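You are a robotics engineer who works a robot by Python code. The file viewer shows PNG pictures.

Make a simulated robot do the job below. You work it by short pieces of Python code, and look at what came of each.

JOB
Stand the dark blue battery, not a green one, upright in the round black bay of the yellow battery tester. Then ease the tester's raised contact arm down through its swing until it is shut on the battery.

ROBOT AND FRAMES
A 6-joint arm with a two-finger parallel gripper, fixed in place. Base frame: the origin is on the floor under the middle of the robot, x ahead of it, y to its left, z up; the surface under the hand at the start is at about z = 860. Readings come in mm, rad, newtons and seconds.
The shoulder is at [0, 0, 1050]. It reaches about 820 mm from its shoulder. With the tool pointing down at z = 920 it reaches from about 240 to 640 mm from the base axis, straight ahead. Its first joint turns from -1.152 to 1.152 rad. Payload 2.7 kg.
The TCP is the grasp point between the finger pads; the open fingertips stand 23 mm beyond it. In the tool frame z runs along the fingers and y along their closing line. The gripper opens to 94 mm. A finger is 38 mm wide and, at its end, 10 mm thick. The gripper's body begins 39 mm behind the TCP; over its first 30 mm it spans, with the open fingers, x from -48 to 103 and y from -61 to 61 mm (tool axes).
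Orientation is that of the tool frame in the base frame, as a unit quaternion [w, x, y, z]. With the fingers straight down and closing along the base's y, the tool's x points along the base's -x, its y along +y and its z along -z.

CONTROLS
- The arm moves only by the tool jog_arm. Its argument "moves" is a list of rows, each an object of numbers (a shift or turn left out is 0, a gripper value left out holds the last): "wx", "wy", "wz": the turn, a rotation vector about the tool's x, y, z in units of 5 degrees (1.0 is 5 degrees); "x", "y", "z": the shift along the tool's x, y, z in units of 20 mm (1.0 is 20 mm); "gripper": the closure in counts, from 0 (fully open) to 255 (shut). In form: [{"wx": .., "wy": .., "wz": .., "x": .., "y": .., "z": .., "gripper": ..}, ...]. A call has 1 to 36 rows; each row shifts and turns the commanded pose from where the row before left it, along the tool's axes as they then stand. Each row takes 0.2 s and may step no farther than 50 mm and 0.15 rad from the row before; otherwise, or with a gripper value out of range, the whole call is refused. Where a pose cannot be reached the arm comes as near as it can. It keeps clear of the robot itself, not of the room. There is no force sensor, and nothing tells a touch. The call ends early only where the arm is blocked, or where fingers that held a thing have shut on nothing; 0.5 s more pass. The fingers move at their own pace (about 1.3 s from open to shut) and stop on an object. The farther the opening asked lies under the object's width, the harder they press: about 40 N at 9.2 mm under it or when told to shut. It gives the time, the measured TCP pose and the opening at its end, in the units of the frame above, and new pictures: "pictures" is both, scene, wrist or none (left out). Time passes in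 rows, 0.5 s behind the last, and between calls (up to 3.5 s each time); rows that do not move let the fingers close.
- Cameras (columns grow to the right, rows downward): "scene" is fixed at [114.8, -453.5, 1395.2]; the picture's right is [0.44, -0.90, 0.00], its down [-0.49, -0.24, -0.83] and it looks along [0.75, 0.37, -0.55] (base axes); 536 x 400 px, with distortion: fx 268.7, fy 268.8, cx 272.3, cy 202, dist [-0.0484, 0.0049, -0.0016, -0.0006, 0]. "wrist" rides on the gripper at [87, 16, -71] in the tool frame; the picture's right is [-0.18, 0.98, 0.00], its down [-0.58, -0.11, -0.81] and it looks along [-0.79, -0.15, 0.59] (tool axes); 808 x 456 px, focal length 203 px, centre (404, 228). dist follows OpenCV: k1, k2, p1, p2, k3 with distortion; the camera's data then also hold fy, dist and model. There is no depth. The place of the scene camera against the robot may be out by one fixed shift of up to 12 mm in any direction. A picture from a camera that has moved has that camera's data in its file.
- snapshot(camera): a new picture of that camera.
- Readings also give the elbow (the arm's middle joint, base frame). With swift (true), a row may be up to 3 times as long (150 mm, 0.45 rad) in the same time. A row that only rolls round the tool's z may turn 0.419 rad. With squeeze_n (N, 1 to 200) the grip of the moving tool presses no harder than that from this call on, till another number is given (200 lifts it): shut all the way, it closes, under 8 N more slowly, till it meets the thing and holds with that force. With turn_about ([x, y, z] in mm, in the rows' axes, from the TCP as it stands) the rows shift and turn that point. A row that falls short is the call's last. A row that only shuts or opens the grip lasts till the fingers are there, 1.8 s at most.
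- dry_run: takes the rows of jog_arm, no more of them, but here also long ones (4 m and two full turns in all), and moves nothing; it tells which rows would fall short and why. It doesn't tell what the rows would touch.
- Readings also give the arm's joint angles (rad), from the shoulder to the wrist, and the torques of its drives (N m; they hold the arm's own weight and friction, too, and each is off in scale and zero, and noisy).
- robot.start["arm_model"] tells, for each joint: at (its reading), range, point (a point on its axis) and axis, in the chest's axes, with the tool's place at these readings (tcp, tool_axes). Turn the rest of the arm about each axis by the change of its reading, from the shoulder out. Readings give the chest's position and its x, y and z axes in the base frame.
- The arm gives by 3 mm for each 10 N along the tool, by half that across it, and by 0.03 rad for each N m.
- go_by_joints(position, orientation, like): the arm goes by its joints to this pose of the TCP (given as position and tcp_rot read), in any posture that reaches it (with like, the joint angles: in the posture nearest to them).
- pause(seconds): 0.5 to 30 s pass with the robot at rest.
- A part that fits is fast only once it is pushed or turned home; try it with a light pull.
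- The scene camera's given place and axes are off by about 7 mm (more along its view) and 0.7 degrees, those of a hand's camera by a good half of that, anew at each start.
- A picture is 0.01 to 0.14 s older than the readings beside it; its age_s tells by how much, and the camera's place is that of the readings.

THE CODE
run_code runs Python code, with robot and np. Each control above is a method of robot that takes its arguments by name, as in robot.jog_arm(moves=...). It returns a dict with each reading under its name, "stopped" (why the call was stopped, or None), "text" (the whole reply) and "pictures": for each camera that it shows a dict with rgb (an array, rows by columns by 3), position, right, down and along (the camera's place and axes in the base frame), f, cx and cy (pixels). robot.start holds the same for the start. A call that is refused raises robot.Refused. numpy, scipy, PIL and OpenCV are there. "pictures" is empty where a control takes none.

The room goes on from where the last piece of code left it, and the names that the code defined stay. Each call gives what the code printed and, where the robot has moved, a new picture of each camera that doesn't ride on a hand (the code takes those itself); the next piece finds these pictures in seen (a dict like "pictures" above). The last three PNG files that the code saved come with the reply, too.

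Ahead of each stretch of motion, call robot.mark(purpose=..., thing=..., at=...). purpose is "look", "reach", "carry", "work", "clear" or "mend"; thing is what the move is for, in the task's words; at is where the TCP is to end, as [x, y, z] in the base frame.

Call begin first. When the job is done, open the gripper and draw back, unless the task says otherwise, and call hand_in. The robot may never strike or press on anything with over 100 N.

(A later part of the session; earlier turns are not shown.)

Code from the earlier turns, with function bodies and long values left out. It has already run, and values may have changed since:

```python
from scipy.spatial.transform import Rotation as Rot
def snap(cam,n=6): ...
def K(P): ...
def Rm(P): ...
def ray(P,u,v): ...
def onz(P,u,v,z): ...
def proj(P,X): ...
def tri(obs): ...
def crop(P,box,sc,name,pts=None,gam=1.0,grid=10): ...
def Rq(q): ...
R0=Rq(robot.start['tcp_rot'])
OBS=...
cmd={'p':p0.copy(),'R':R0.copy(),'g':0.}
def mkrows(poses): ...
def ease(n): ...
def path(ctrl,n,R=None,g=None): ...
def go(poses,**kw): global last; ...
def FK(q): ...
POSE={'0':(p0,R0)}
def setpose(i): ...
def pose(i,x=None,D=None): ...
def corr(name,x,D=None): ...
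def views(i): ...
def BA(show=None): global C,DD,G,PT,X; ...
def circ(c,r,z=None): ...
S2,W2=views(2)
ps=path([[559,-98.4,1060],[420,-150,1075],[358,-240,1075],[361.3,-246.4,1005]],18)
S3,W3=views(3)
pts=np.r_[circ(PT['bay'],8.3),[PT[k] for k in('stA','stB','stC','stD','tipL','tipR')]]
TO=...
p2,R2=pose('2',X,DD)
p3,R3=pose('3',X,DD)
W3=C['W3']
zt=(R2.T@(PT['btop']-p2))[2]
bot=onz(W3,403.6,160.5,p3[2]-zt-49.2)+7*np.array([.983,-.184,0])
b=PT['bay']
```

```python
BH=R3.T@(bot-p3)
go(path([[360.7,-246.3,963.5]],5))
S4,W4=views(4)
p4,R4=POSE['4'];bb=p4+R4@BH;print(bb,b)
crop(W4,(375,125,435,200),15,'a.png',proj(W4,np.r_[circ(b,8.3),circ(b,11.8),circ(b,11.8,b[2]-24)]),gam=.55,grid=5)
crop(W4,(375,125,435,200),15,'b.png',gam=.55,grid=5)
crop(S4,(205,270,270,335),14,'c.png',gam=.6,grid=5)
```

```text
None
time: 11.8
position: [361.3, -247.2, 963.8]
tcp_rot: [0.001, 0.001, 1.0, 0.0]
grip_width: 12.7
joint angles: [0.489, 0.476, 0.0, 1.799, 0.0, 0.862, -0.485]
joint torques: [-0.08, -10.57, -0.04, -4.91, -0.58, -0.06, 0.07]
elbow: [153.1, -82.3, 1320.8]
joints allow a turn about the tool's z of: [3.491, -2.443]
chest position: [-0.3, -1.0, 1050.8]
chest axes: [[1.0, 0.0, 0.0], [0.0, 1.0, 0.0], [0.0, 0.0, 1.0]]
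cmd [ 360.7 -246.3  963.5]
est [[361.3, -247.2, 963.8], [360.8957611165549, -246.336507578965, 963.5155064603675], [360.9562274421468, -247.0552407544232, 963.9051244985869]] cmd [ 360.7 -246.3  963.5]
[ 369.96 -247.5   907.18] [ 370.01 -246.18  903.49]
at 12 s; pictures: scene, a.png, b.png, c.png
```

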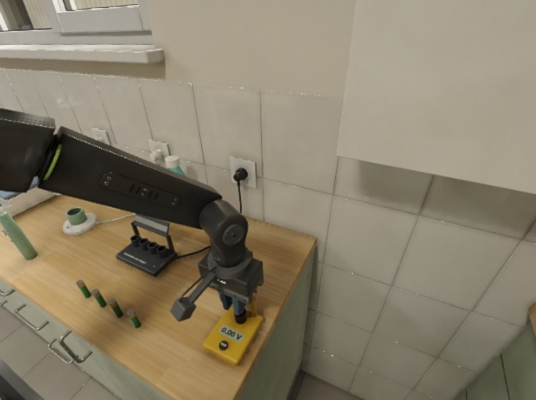

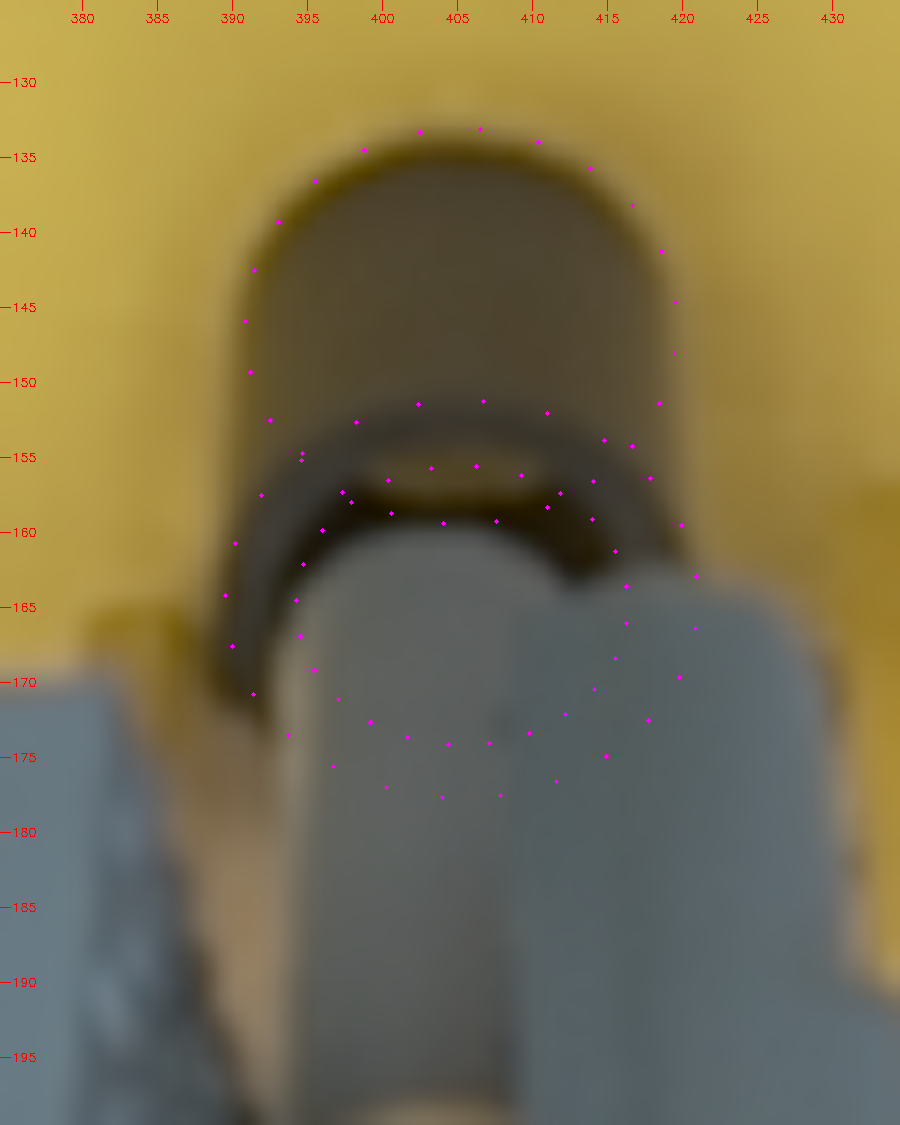

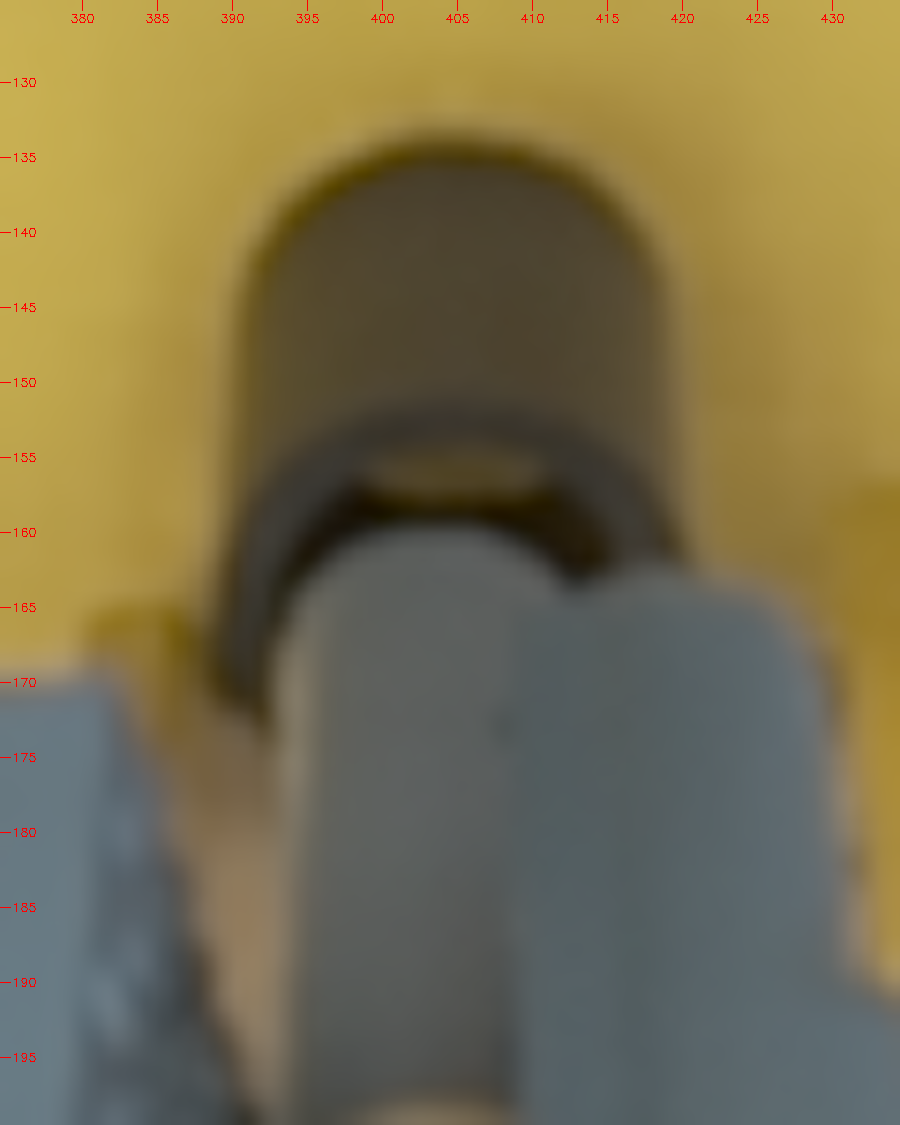

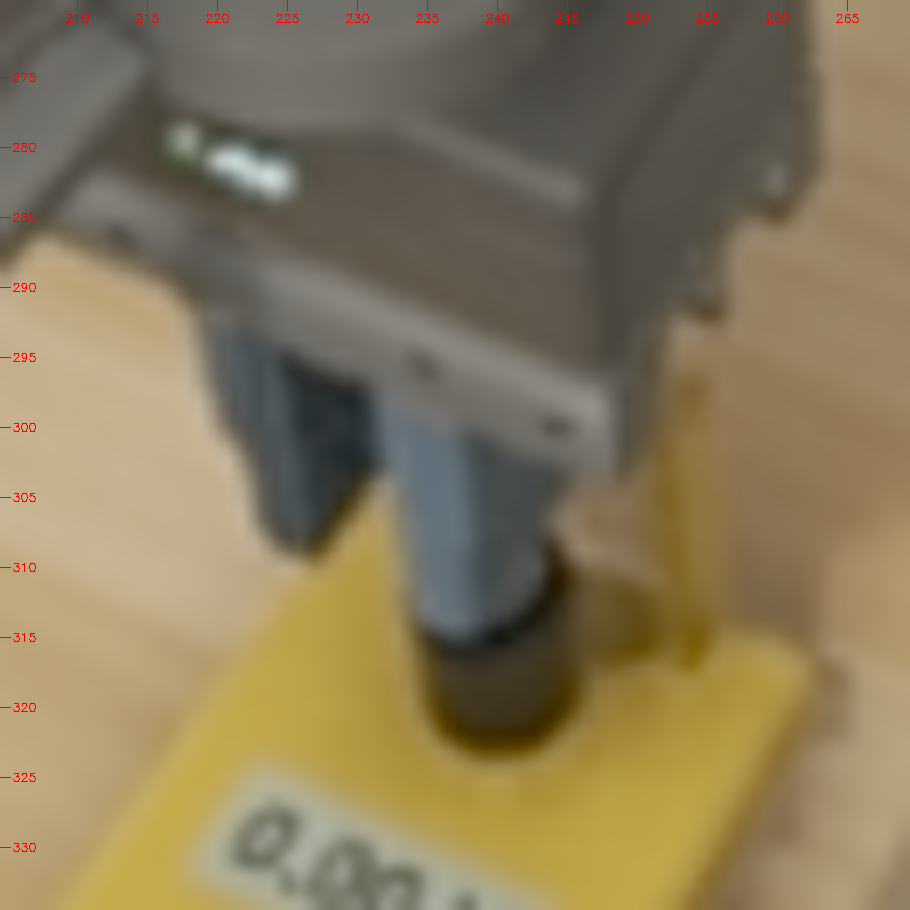

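```python
ps=[(np.array([360.9,-245.4,z]),R0,255) for z in (962.7,961,958.5,955,950.5,946,942,939,937,936)]
go(ps)
S5,W5=views(5)
p5,R5=POSE['5'];print(p5+R5@BH)
crop(W5,(340,120,470,270),8,'a.png',proj(W5,np.r_[circ(b,11.8),circ(b,11.8,b[2]-24)]),gam=.55,grid=5)
crop(S5,(195,270,275,350),12,'c.png',gam=.6,grid=5)
```

```text
None
time: 14.1
position: [360.4, -245.2, 936.3]
tcp_rot: [0.001, 0.001, 1.0, 0.0]
grip_width: 12.7
joint angles: [0.487, 0.525, 0.0, 1.822, 0.002, 0.791, -0.485]
joint torques: [-0.86, -10.46, 0.07, -5.09, -0.49, 0.0, 0.11]
elbow: [161.1, -86.6, 1314.4]
joints allow a turn about the tool's z of: [3.491, -2.443]
chest position: [-0.3, -1.0, 1050.8]
chest axes: [[1.0, 0.0, 0.0], [0.0, 1.0, 0.0], [0.0, 0.0, 1.0]]
cmd [ 360.9 -245.4  936. ]
est [[360.4, -245.2, 936.3], [359.48839357711745, -245.7972996767129, 934.9975978935079], [360.5223152014401, -245.5640642379302, 936.7184342811343]] cmd [ 360.9 -245.4  936. ]
[ 369.04 -246.1   879.44]
at 14 s; pictures: scene, a.png, c.png
```

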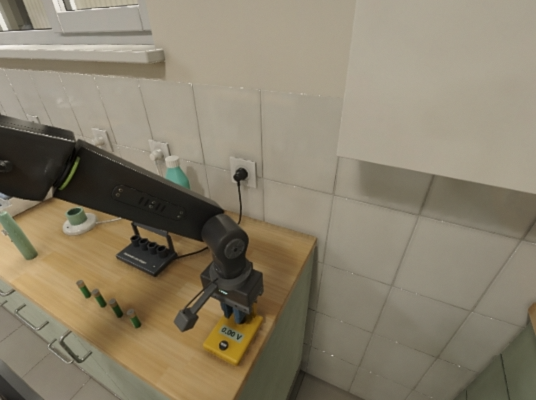

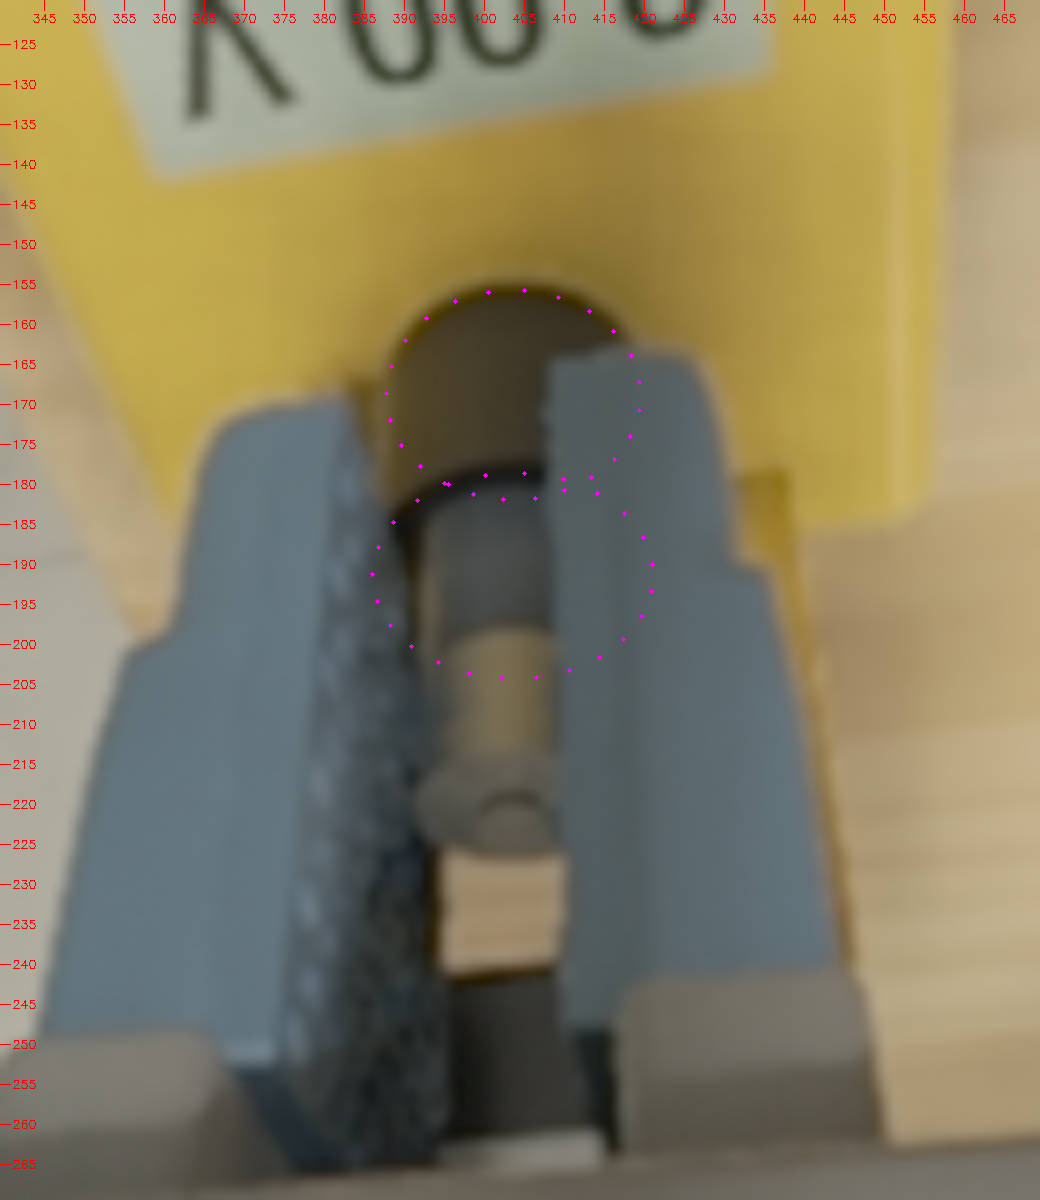

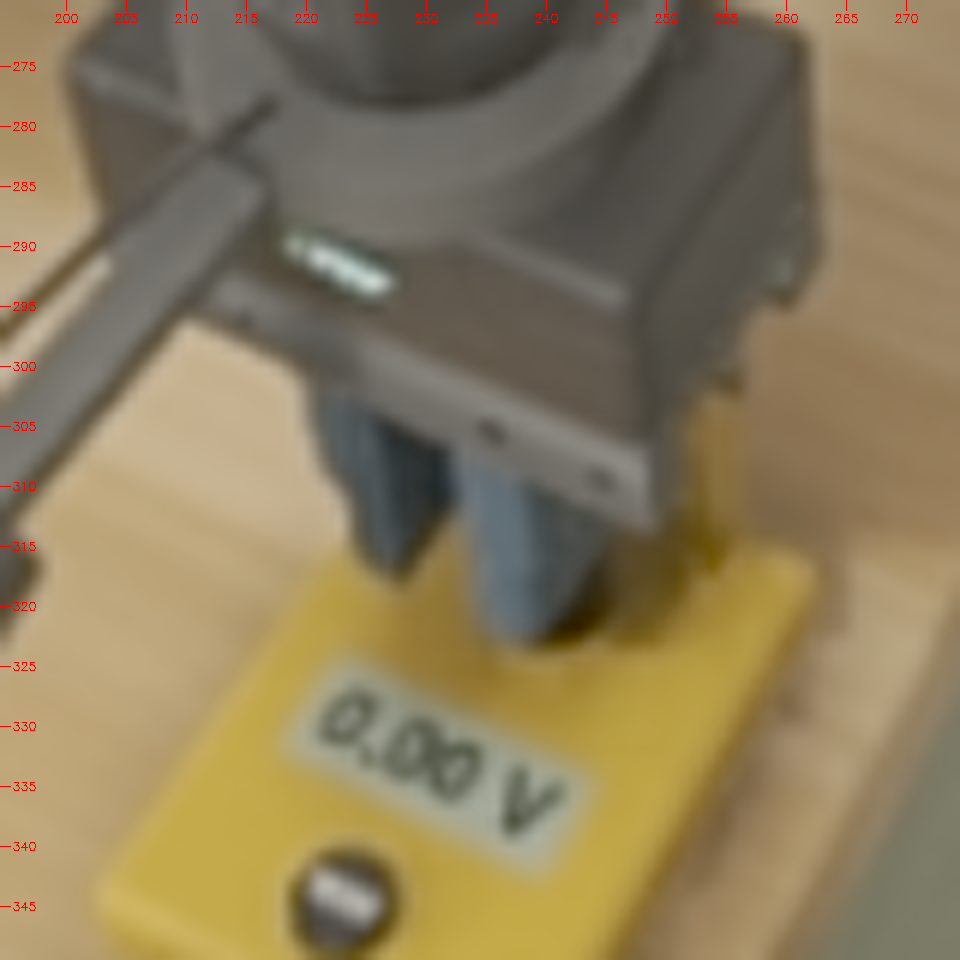

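```python
print('post',onz(C['W3'],433.5,167.2,939),onz(C['W3'],434,178,939))
from scipy.interpolate import PchipInterpolator
def via(pts,n):
    c=np.array([cmd['p']]+[np.array(k,float) for k in pts]);s=np.r_[0,np.cumsum(np.linalg.norm(np.diff(c,axis=0),axis=1))]
    return PchipInterpolator(s/s[-1],c)(ease(n))
robot.mark(purpose='clear',thing='dark blue battery',at=[360.9,-245.4,936])
go([(cmd['p'].copy(),R0,192)])
if last['grip_width']>19:
    P=via([[360.9,-245.4,975],[369,-245.6,999],[396,-246,1008],[428,-246.3,1003],[437,-246.3,990],[437,-246.3,979]],14)
    ps=[(p,R0,192 if i<5 else min(255,192+21*(i-4))) for i,p in enumerate(P)]
    robot.mark(purpose='reach',thing="tester's raised contact arm",at=[437,-246.3,979])
    go(ps)
    S6,W6=views(6)
    crop(W6,(340,30,470,220),7,'a.png',proj(W6,[PT[k] for k in('stA','stB','stC','stD','tipL','tipR')]),gam=.6,grid=5)
    crop(S6,(200,240,290,340),12,'c.png',gam=.6,grid=5)
```

```text
post [ 381.55 -224.2   939.  ] [ 392.55 -224.48  939.  ]
None
time: 14.9
position: [360.8, -244.9, 936.3]
tcp_rot: [0.001, 0.001, 1.0, 0.0]
grip_width: 23.0
joint angles: [0.485, 0.525, 0.0, 1.82, 0.0, 0.791, -0.483]
joint torques: [-0.02, -11.28, 0.1, -4.62, -0.49, 0.02, 0.07]
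elbow: [161.1, -86.6, 1314.4]
joints allow a turn about the tool's z of: [3.491, -2.443]
chest position: [-0.3, -1.0, 1050.8]
chest axes: [[1.0, 0.0, 0.0], [0.0, 1.0, 0.0], [0.0, 0.0, 1.0]]
cmd [ 360.9 -245.4  936. ]
None
time: 18.0
position: [436.0, -246.3, 979.0]
tcp_rot: [0.001, 0.001, 1.0, 0.0]
grip_width: 0.1
joint angles: [0.415, 0.627, 0.0, 1.489, -0.002, 1.025, -0.412]
joint torques: [0.45, -12.47, 0.13, -5.36, -0.56, -0.03, 0.02]
elbow: [194.9, -85.3, 1294.6]
joints allow a turn about the tool's z of: [3.316, -2.443]
chest position: [-0.3, -1.0, 1050.8]
chest axes: [[1.0, 0.0, 0.0], [0.0, 1.0, 0.0], [0.0, 0.0, 1.0]]
cmd [ 437.  -246.3  979. ]
est [[436.0, -246.3, 979.0], [435.76894790367714, -246.12620932663015, 978.8570560155233], [436.9936924953857, -245.89902569233834, 978.9127175817196]] cmd [ 437.  -246.3  979. ]
at 18 s; pictures: scene, a.png, c.png
```

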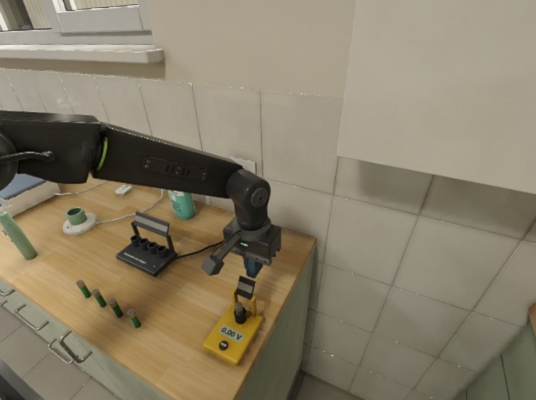

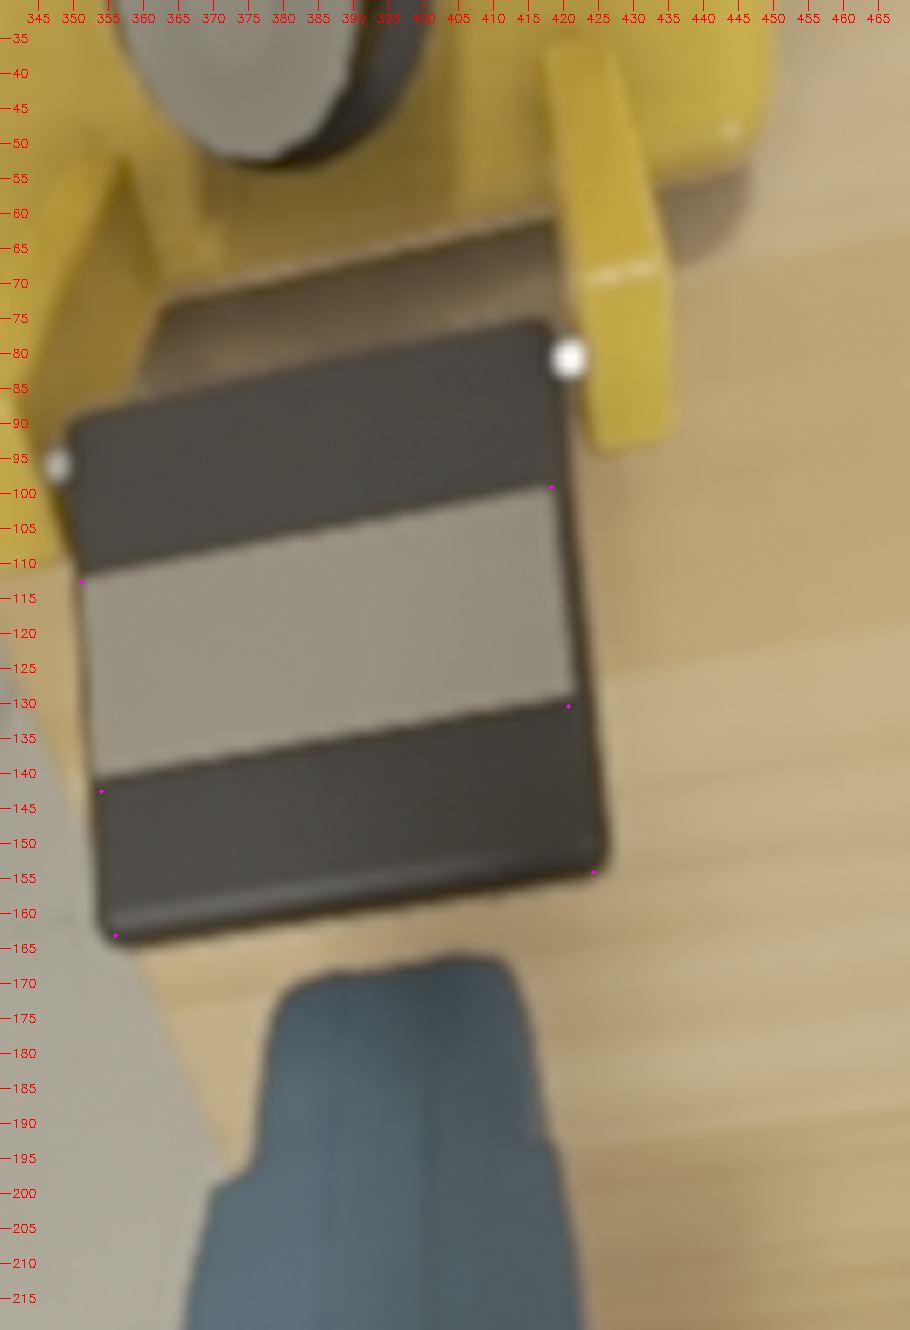

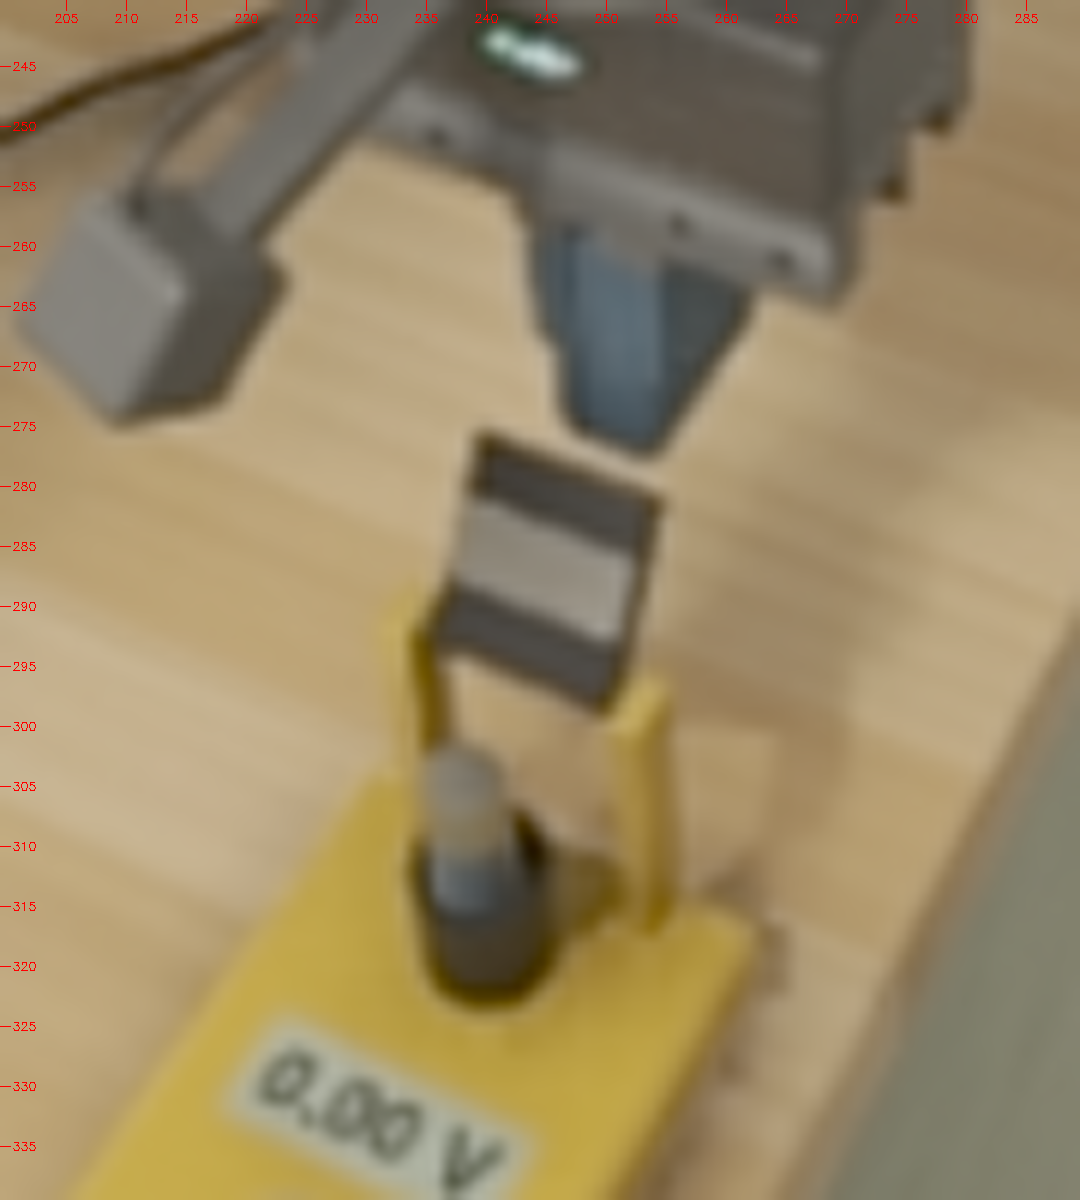

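```python
for k,u,v in[('stA',421.7,128.8),('stB',353.3,140.6),('stC',418.6,98.6),('stD',351,112.2),('tipL',426.3,153),('tipR',354.3,164)]: OBS[k].append(('W6',u,v))
OBS['hL']=[('W0',405.3,51.8),('W6',420.9,80.7),('S0',235,291.5)];OBS['hR']=[('W0',376.8,58.3),('W6',347.7,96),('S0',251,298)]
OBS['pF']=[('W3',433.5,167.2),('W6',428.3,68.2)];OBS['pB']=[('W3',434,178),('W6',430,93.3)]
OBS['bt']=[('S6',238,304.3),('W6',373.3,31.5)]
TO+=[('S6',lambda g:[g[3],-g[4],g[6]],264.6,261),('S6',lambda g:[g[3],-g[5],g[6]],256,258),('S6',lambda g:[g[3],g[5],g[6]],235.8,251)]
BA(['bay','tipL','tipR','stA','stB','stC','stD','hL','hR','pF','pB','bt'])
crop(C['W6'],(320,0,470,120),8,'a.png',gam=.6,grid=5)
crop(C['W3'],(660,160,760,245),12,'b.png',gam=.55,grid=5)
```

```text
cost 19.54596708419963 106
[ 1.35 10.22 -9.43] [-0.3   1.19 -0.44] [-1.84  1.16  2.39] [ 0.    0.14 -0.41] [ 47.83  18.12  22.9   26.04  39.16  21.48 -48.04 858.23]
{'0': array([ 401.49, -233.32, 1191.34]), '1': array([561.13, -95.3 , 963.66]), '2': array([559.3 , -98.63, 915.13]), '3': array([ 362.1 , -245.82, 1005.72]), '4': array([ 361.05, -246.86,  963.74]), '5': array([ 360.14, -245.52,  936.01]), '6': array([ 436.49, -246.15,  978.91])}
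bay [ 369.71 -246.1   903.83] sd [0.87 0.52 1.61] [-0.2  0.3 -0.   0.1  0.   0.1]
tipL [ 406.58 -229.16  965.13] sd [0.94 0.43 1.42] [-0.  -0.2  0.6 -0.  -0.2 -0. ]
tipR [ 406.43 -263.35  964.96] sd [0.86 0.54 1.25] [-0.3 -0.3 -0.5  0.2  0.1 -0.1]
stA [ 400.36 -230.02  955.38] sd [0.93 0.42 1.61] [-0.1  0.1  0.2 -0.  -0.1  0.1]
stB [ 399.48 -262.34  956.92] sd [0.83 0.54 1.34] [-0.1  0.3 -0.3 -0.3  0.1  0.2]
stC [ 392.6  -229.94  942.7 ] sd [0.9  0.43 1.85] [ 0.  -0.1 -0.   0.2 -0.  -0.1]
stD [ 391.86 -262.44  944.71] sd [0.77 0.49 1.2 ] [-0.   0.1 -0.3  0.2  0.1  0.2  0.  -0.1]
hL [ 388.46 -228.01  934.57] sd [0.89 0.44 1.99] [ 0.1 -0.2 -0.   0.   0.2 -0.1]
hR [ 388.35 -264.43  934.75] sd [0.78 0.56 1.49] [ 0.2 -0.2 -0.   0.1  0.1  0.1]
pF [ 383.91 -224.2   935.87] sd [0.82 0.44 1.44] [-0.1  0.   0.1 -0. ]
pB [ 393.04 -224.39  938.38] sd [0.91 0.43 1.54] [ 0.1 -0.  -0.   0. ]
bt [ 369.12 -245.84  928.38] sd [0.74 0.49 1.67] [ 0.1 -0.1  0.  -0. ]
at 18 s; pictures: a.png, b.png
```

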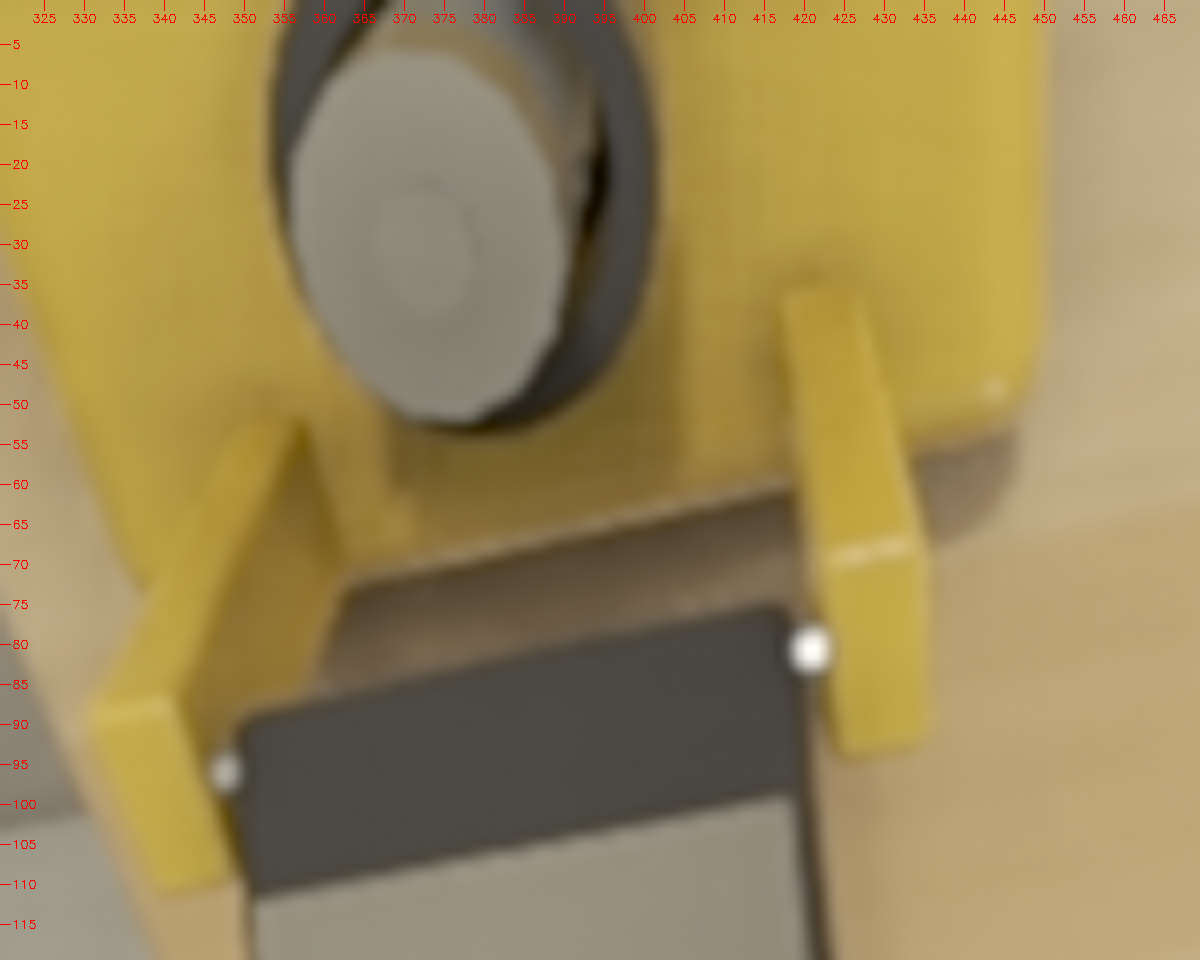

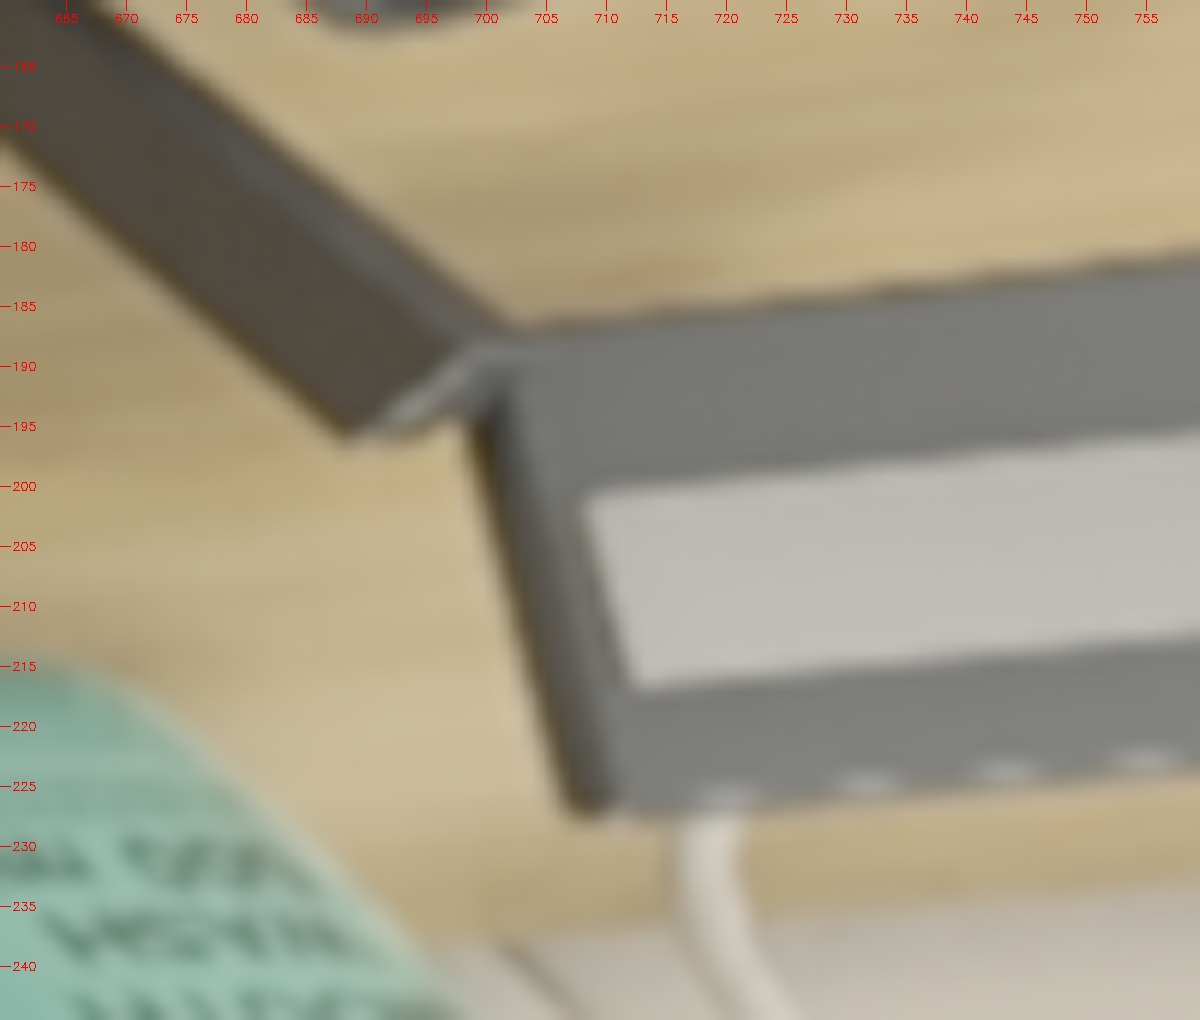

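```python
H=np.array([388.7,-246.2,933.2]);CT=np.array([18.6,0,23.])
def arc(th,r=29.):
    a=np.radians(th);u=np.array([-np.cos(a),0,np.sin(a)]);n=np.array([np.sin(a),0,np.cos(a)])
    c=H+36.5*u+2.5*n-[0,0,36.5-r] if th>90 else H+r*u+2.5*n
    R=Rot.from_rotvec([0,-np.radians(12*np.clip((90-th)/80,0,1)),0]).as_matrix()@R0
    return c-R@CT,R,255
a0=arc(120)[0]
ps=[(cmd['p']+(a0-cmd['p'])*f,R0,255) for f in(.25,.65,1)]+[arc(th) for th in np.arange(115,39,-5)]
print(robot.dry_run(moves=mkrows(ps+[arc(0)]))['text'])
robot.mark(purpose='work',thing="tester's contact arm",at=arc(0)[0].round(1).tolist())
go(ps)
S7,W7=views(7)
def lid(th):
    a=np.radians(th);u=np.array([-np.cos(a),0,np.sin(a)]);n=np.array([np.sin(a),0,np.cos(a)])
    return np.array([H+l*u+s*n+[0,y,0] for l in(0,36.5) for s in(-2.5,2.5) for y in(-17.3,17.3)])
crop(W7,(320,100,480,240),7,'a.png',proj(W7,np.r_[lid(40),circ(PT['bay'],11.8,879.8)]),gam=.6,grid=5)
crop(S7,(190,260,280,370),11,'c.png',gam=.6,grid=5)
```

```text
every row is in reach
None
time: 22.1
position: [384.6, -246.4, 980.3]
tcp_rot: [0.064, 0.002, 0.998, -0.001]
grip_width: 0.1
joint angles: [0.485, 0.452, 0.0, 1.773, 0.079, 0.803, -0.532]
joint torques: [0.23, -10.95, -0.07, -5.32, -0.47, -0.18, 0.03]
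elbow: [145.8, -78.1, 1326.1]
joints allow a turn about the tool's z of: [3.491, -2.443]
chest position: [-0.3, -1.0, 1050.8]
chest axes: [[1.0, 0.0, 0.0], [0.0, 1.0, 0.0], [0.0, 0.0, 1.0]]
cmd [ 383.53 -246.2   978.99]
est [[384.6, -246.4, 980.3], [382.76398065211936, -246.19429543041525, 979.1134851976852], [383.3666893887096, -245.68772901031352, 979.6533743022406]] cmd [ 383.53 -246.2   978.99]
at 22 s; pictures: scene, a.png, c.png
```

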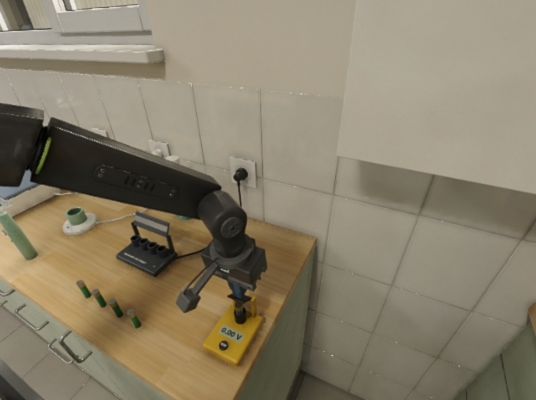

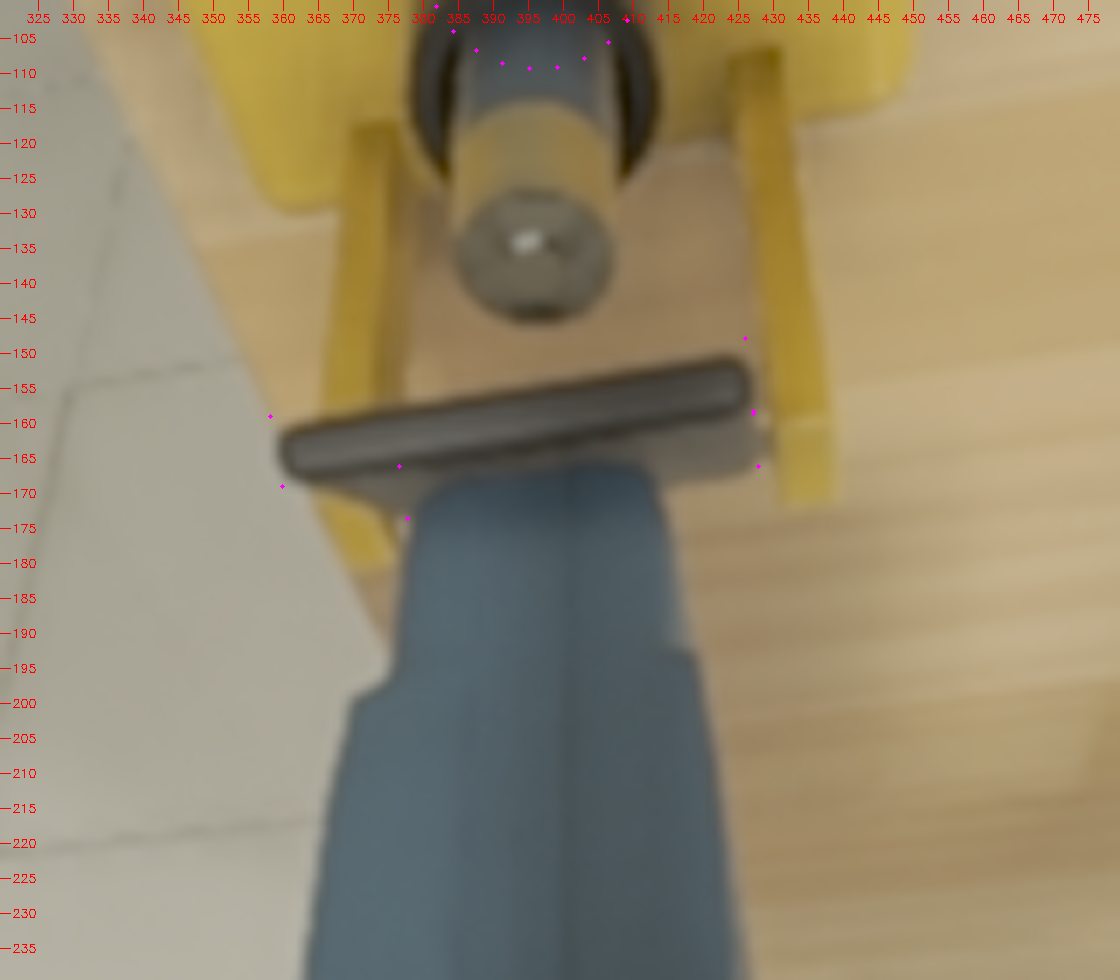

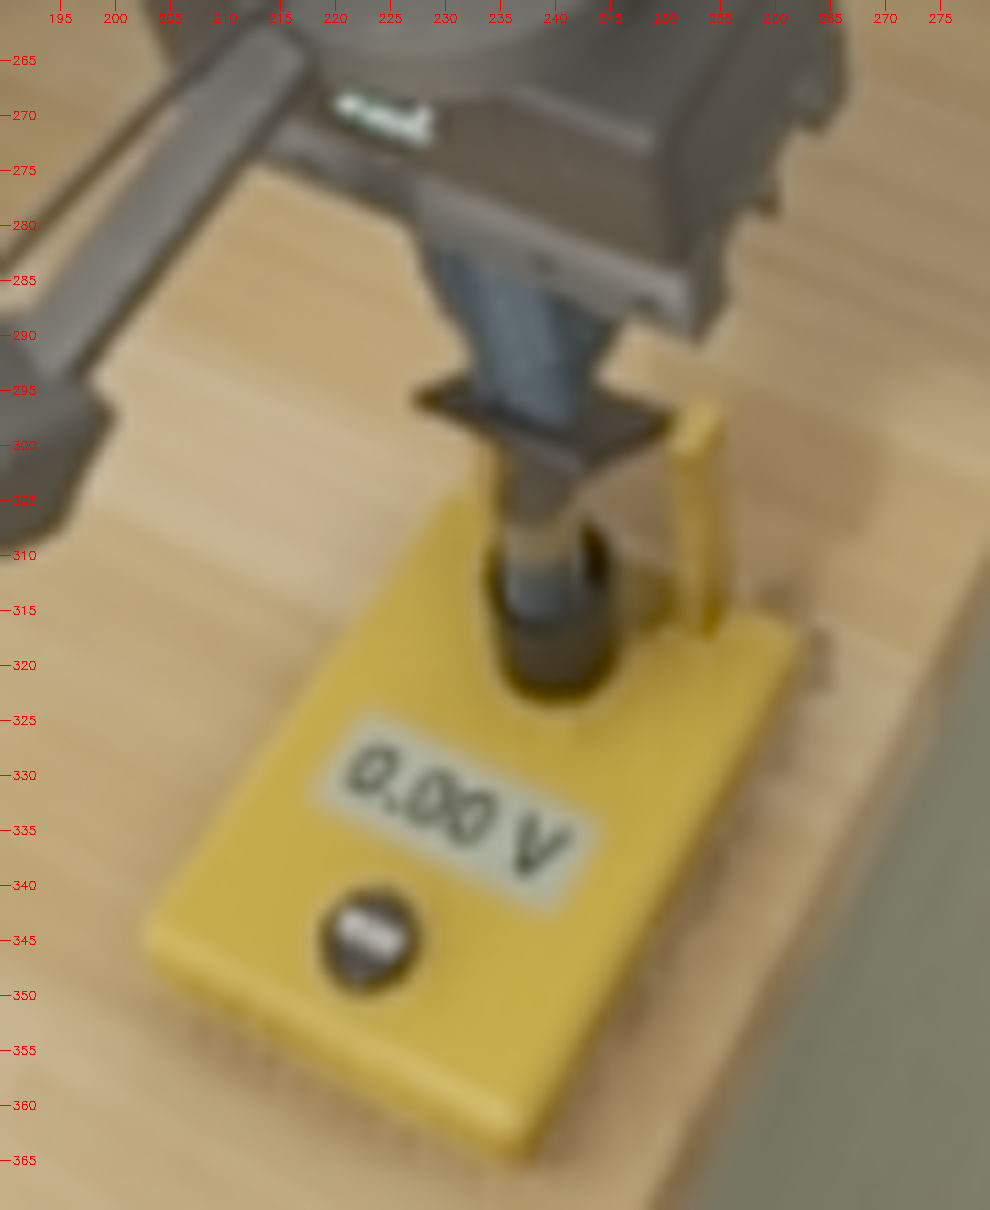

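```python
go([arc(th) for th in (36,31,26,21,16,11,7,3.5,0.5,-2,-3.5)])
S8,W8=views(8)
crop(W8,(320,80,480,220),7,'a.png',proj(W8,np.r_[lid(0)]),gam=.6,grid=5)
crop(S8,(190,260,280,370),11,'c.png',proj(S8,lid(0)),gam=.6,grid=5)
p,R=POSE['8'];print(p+R@CT)
```

```text
None
time: 24.6
position: [372.4, -246.3, 963.0]
tcp_rot: [0.105, 0.001, 0.994, -0.001]
grip_width: 0.1
joint angles: [0.515, 0.438, 0.0, 1.857, 0.162, 0.668, -0.63]
joint torques: [0.07, -8.06, 0.04, -4.31, -0.41, -0.29, 0.05]
elbow: [137.5, -79.0, 1330.0]
joints allow a turn about the tool's z of: [3.665, -2.269]
chest position: [-0.4, -1.0, 1050.8]
chest axes: [[1.0, 0.0, 0.0001], [0.0, 1.0, 0.0], [-0.0001, 0.0, 1.0]]
cmd [ 373.01 -246.2   960.29]
est [[372.4, -246.3, 963.0], [373.01765826752995, -246.02779679774085, 963.1161317761316], [373.01608739328555, -246.40478131135248, 962.9365205993031]] cmd [ 373.01 -246.2   960.29]
[ 359.44 -246.28  936.63]
at 25 s; pictures: scene, a.png, c.png
```

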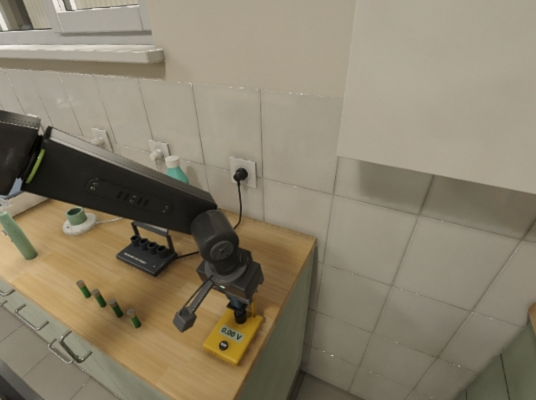

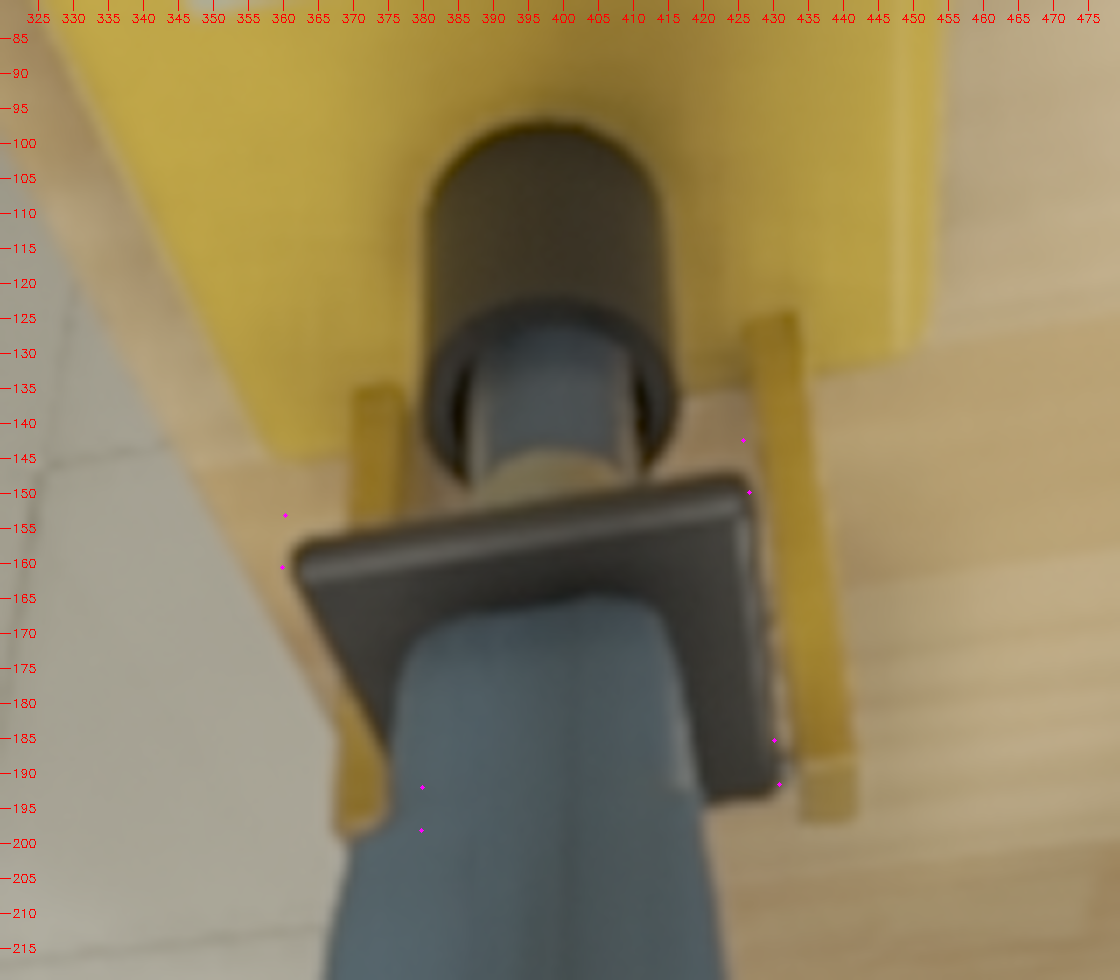

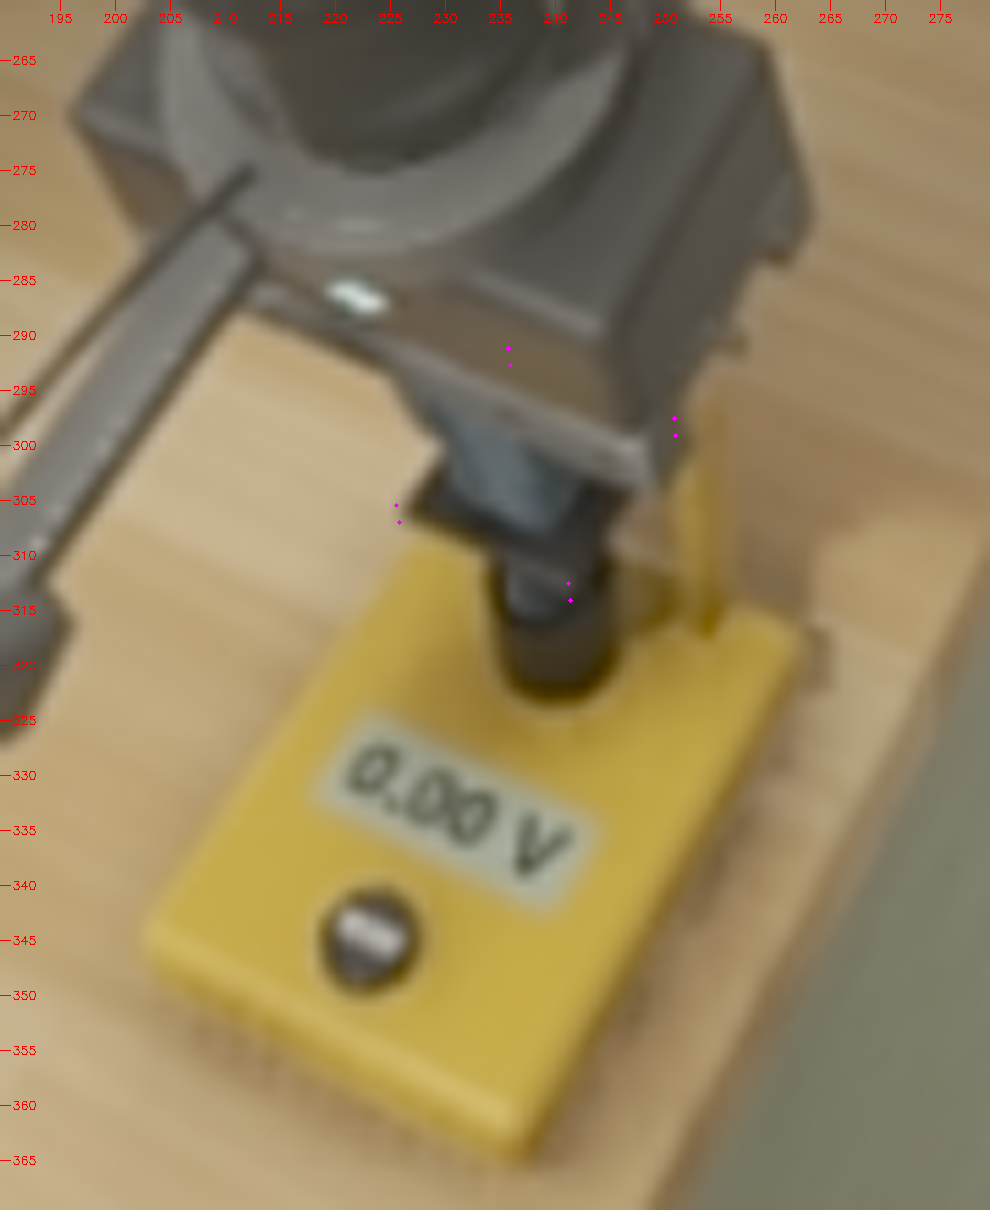

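```python
OBS['pF']+=[('W7',434.2,159.3),('W8',437.5,188.2)];OBS['pB']+=[('W7',435.2,171.6),('W8',437.9,197)]
OBS['bt'].append(('W7',395.8,136));OBS['bay'].append(('W8',398,137.6))
OBS['pbL']=[('W3',428.8,130.6),('W6',422.2,36),('W7',428,106.6),('W8',430,124.3)]
OBS['pbR']=[('W3',385.6,138),('W7',373,117.2),('W8',373.3,134.7)]
BA(['bay','tipL','tipR','hL','hR','pF','pB','bt','pbL','pbR'])
W8=C['W8'];S8=C['S8']
def ony(P,u,v,y): r=ray(P,u,v);return P['position']+r*(y-P['position'][1])/r[1]
print(tri([(W8,425,150),(S8,226.8,306)]))
# tip mid-edge: intersect with circle about the hinge
hh=(PT['hL']+PT['hR'])/2-[-.2,0,1.2];L=np.linalg.norm((PT['tipL']+PT['tipR'])/2-hh);print(hh,L)
r=ray(W8,394,155.3)
for s in np.arange(95,120,2.):
    q=W8['position']+s*r;d=q-hh;print(q,round(np.hypot(d[0],d[2]),1),round(np.degrees(np.arctan2(d[2],-d[0])),1))
p,R=pose('8',X,DD);print('finger corner',p+R@CT)
crop(W8,(350,135,450,205),12,'a.png',gam=.55,grid=5)
```

```text
cost 22.149048952481895 126
[ 1.3  10.14 -9.36] [-0.32  1.18 -0.43] [-1.8   1.15  2.36] [ 0.    0.13 -0.42] [ 47.85  18.13  22.89  26.08  39.17  21.48 -48.07 858.2 ]
{'0': array([ 401.49, -233.36, 1191.34]), '1': array([561.15, -95.34, 963.65]), '2': array([559.3 , -98.63, 915.13]), '3': array([ 362.16, -245.93, 1005.78]), '4': array([ 361.05, -246.86,  963.74]), '5': array([ 360.14, -245.52,  936.01]), '6': array([ 436.49, -246.24,  978.96]), '7': array([ 383.47, -246.  ,  979.65]), '8': array([ 372.84, -246.06,  962.95])}
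bay [ 369.77 -246.12  903.85] sd [0.84 0.41 1.17] [-0.2  0.2  0.   0.1  0.2  0.  -0.1  0. ]
tipL [ 406.59 -229.25  965.14] sd [0.93 0.36 1.37] [-0.  -0.2  0.6 -0.  -0.2 -0. ]
tipR [ 406.43 -263.45  965.01] sd [0.85 0.49 1.2 ] [-0.3 -0.3 -0.5  0.2  0.1 -0.1]
hL [ 388.47 -228.1   934.53] sd [0.88 0.37 1.93] [ 0.1 -0.2 -0.   0.   0.2 -0.1]
hR [ 388.35 -264.53  934.77] sd [0.77 0.5  1.42] [ 0.2 -0.2 -0.   0.1  0.1  0.1]
pF [ 383.5  -224.38  937.07] sd [0.75 0.34 0.94] [-0.1  0.4 -0.  -0.1  0.2  0.2 -0.  -0.3]
pB [ 393.32 -224.44  937.75] sd [0.78 0.34 0.95] [ 0.1 -0.4 -0.   0.1 -0.1 -0.1  0.   0.3]
bt [ 369.17 -246.    927.89] sd [0.72 0.37 1.02] [ 0.2  0.1  0.  -0.   0.   0.1]
pbL [ 383.37 -224.08  880.29] sd [0.84 0.4  1.23] [-0.   0.1  0.1 -0.  -0.1 -0.   0.  -0. ]
pbR [ 382.31 -267.24  882.  ] sd [1.58 0.7  2.31] [-0.2  0.1 -0.  -0.1  0.2  0. ]
(array([ 354.37, -229.87,  932.73]), [array([-0.8, -0.9]), array([-0.1, -0.3])])
[ 388.61 -246.32  933.45] 36.33828173059519
[ 342.35 -243.1   945.62] 47.8 14.7
[ 343.76 -243.4   944.22] 46.1 13.5
[ 345.16 -243.69  942.83] 44.5 12.2
[ 346.56 -243.99  941.43] 42.8 10.7
[ 347.96 -244.29  940.04] 41.2 9.2
[ 349.36 -244.58  938.64] 39.6 7.5
[ 350.77 -244.88  937.25] 38.0 5.7
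[ 352.17 -245.18  935.85] 36.5 3.8
[ 353.57 -245.47  934.46] 35.1 1.6
[ 354.97 -245.77  933.06] 33.6 -0.7
[ 356.37 -246.07  931.67] 32.3 -3.2
[ 357.78 -246.36  930.27] 31.0 -5.9
[ 359.18 -246.66  928.88] 29.8 -8.8
finger corner [ 359.47 -246.09  936.57]
at 25 s; pictures: a.png
```

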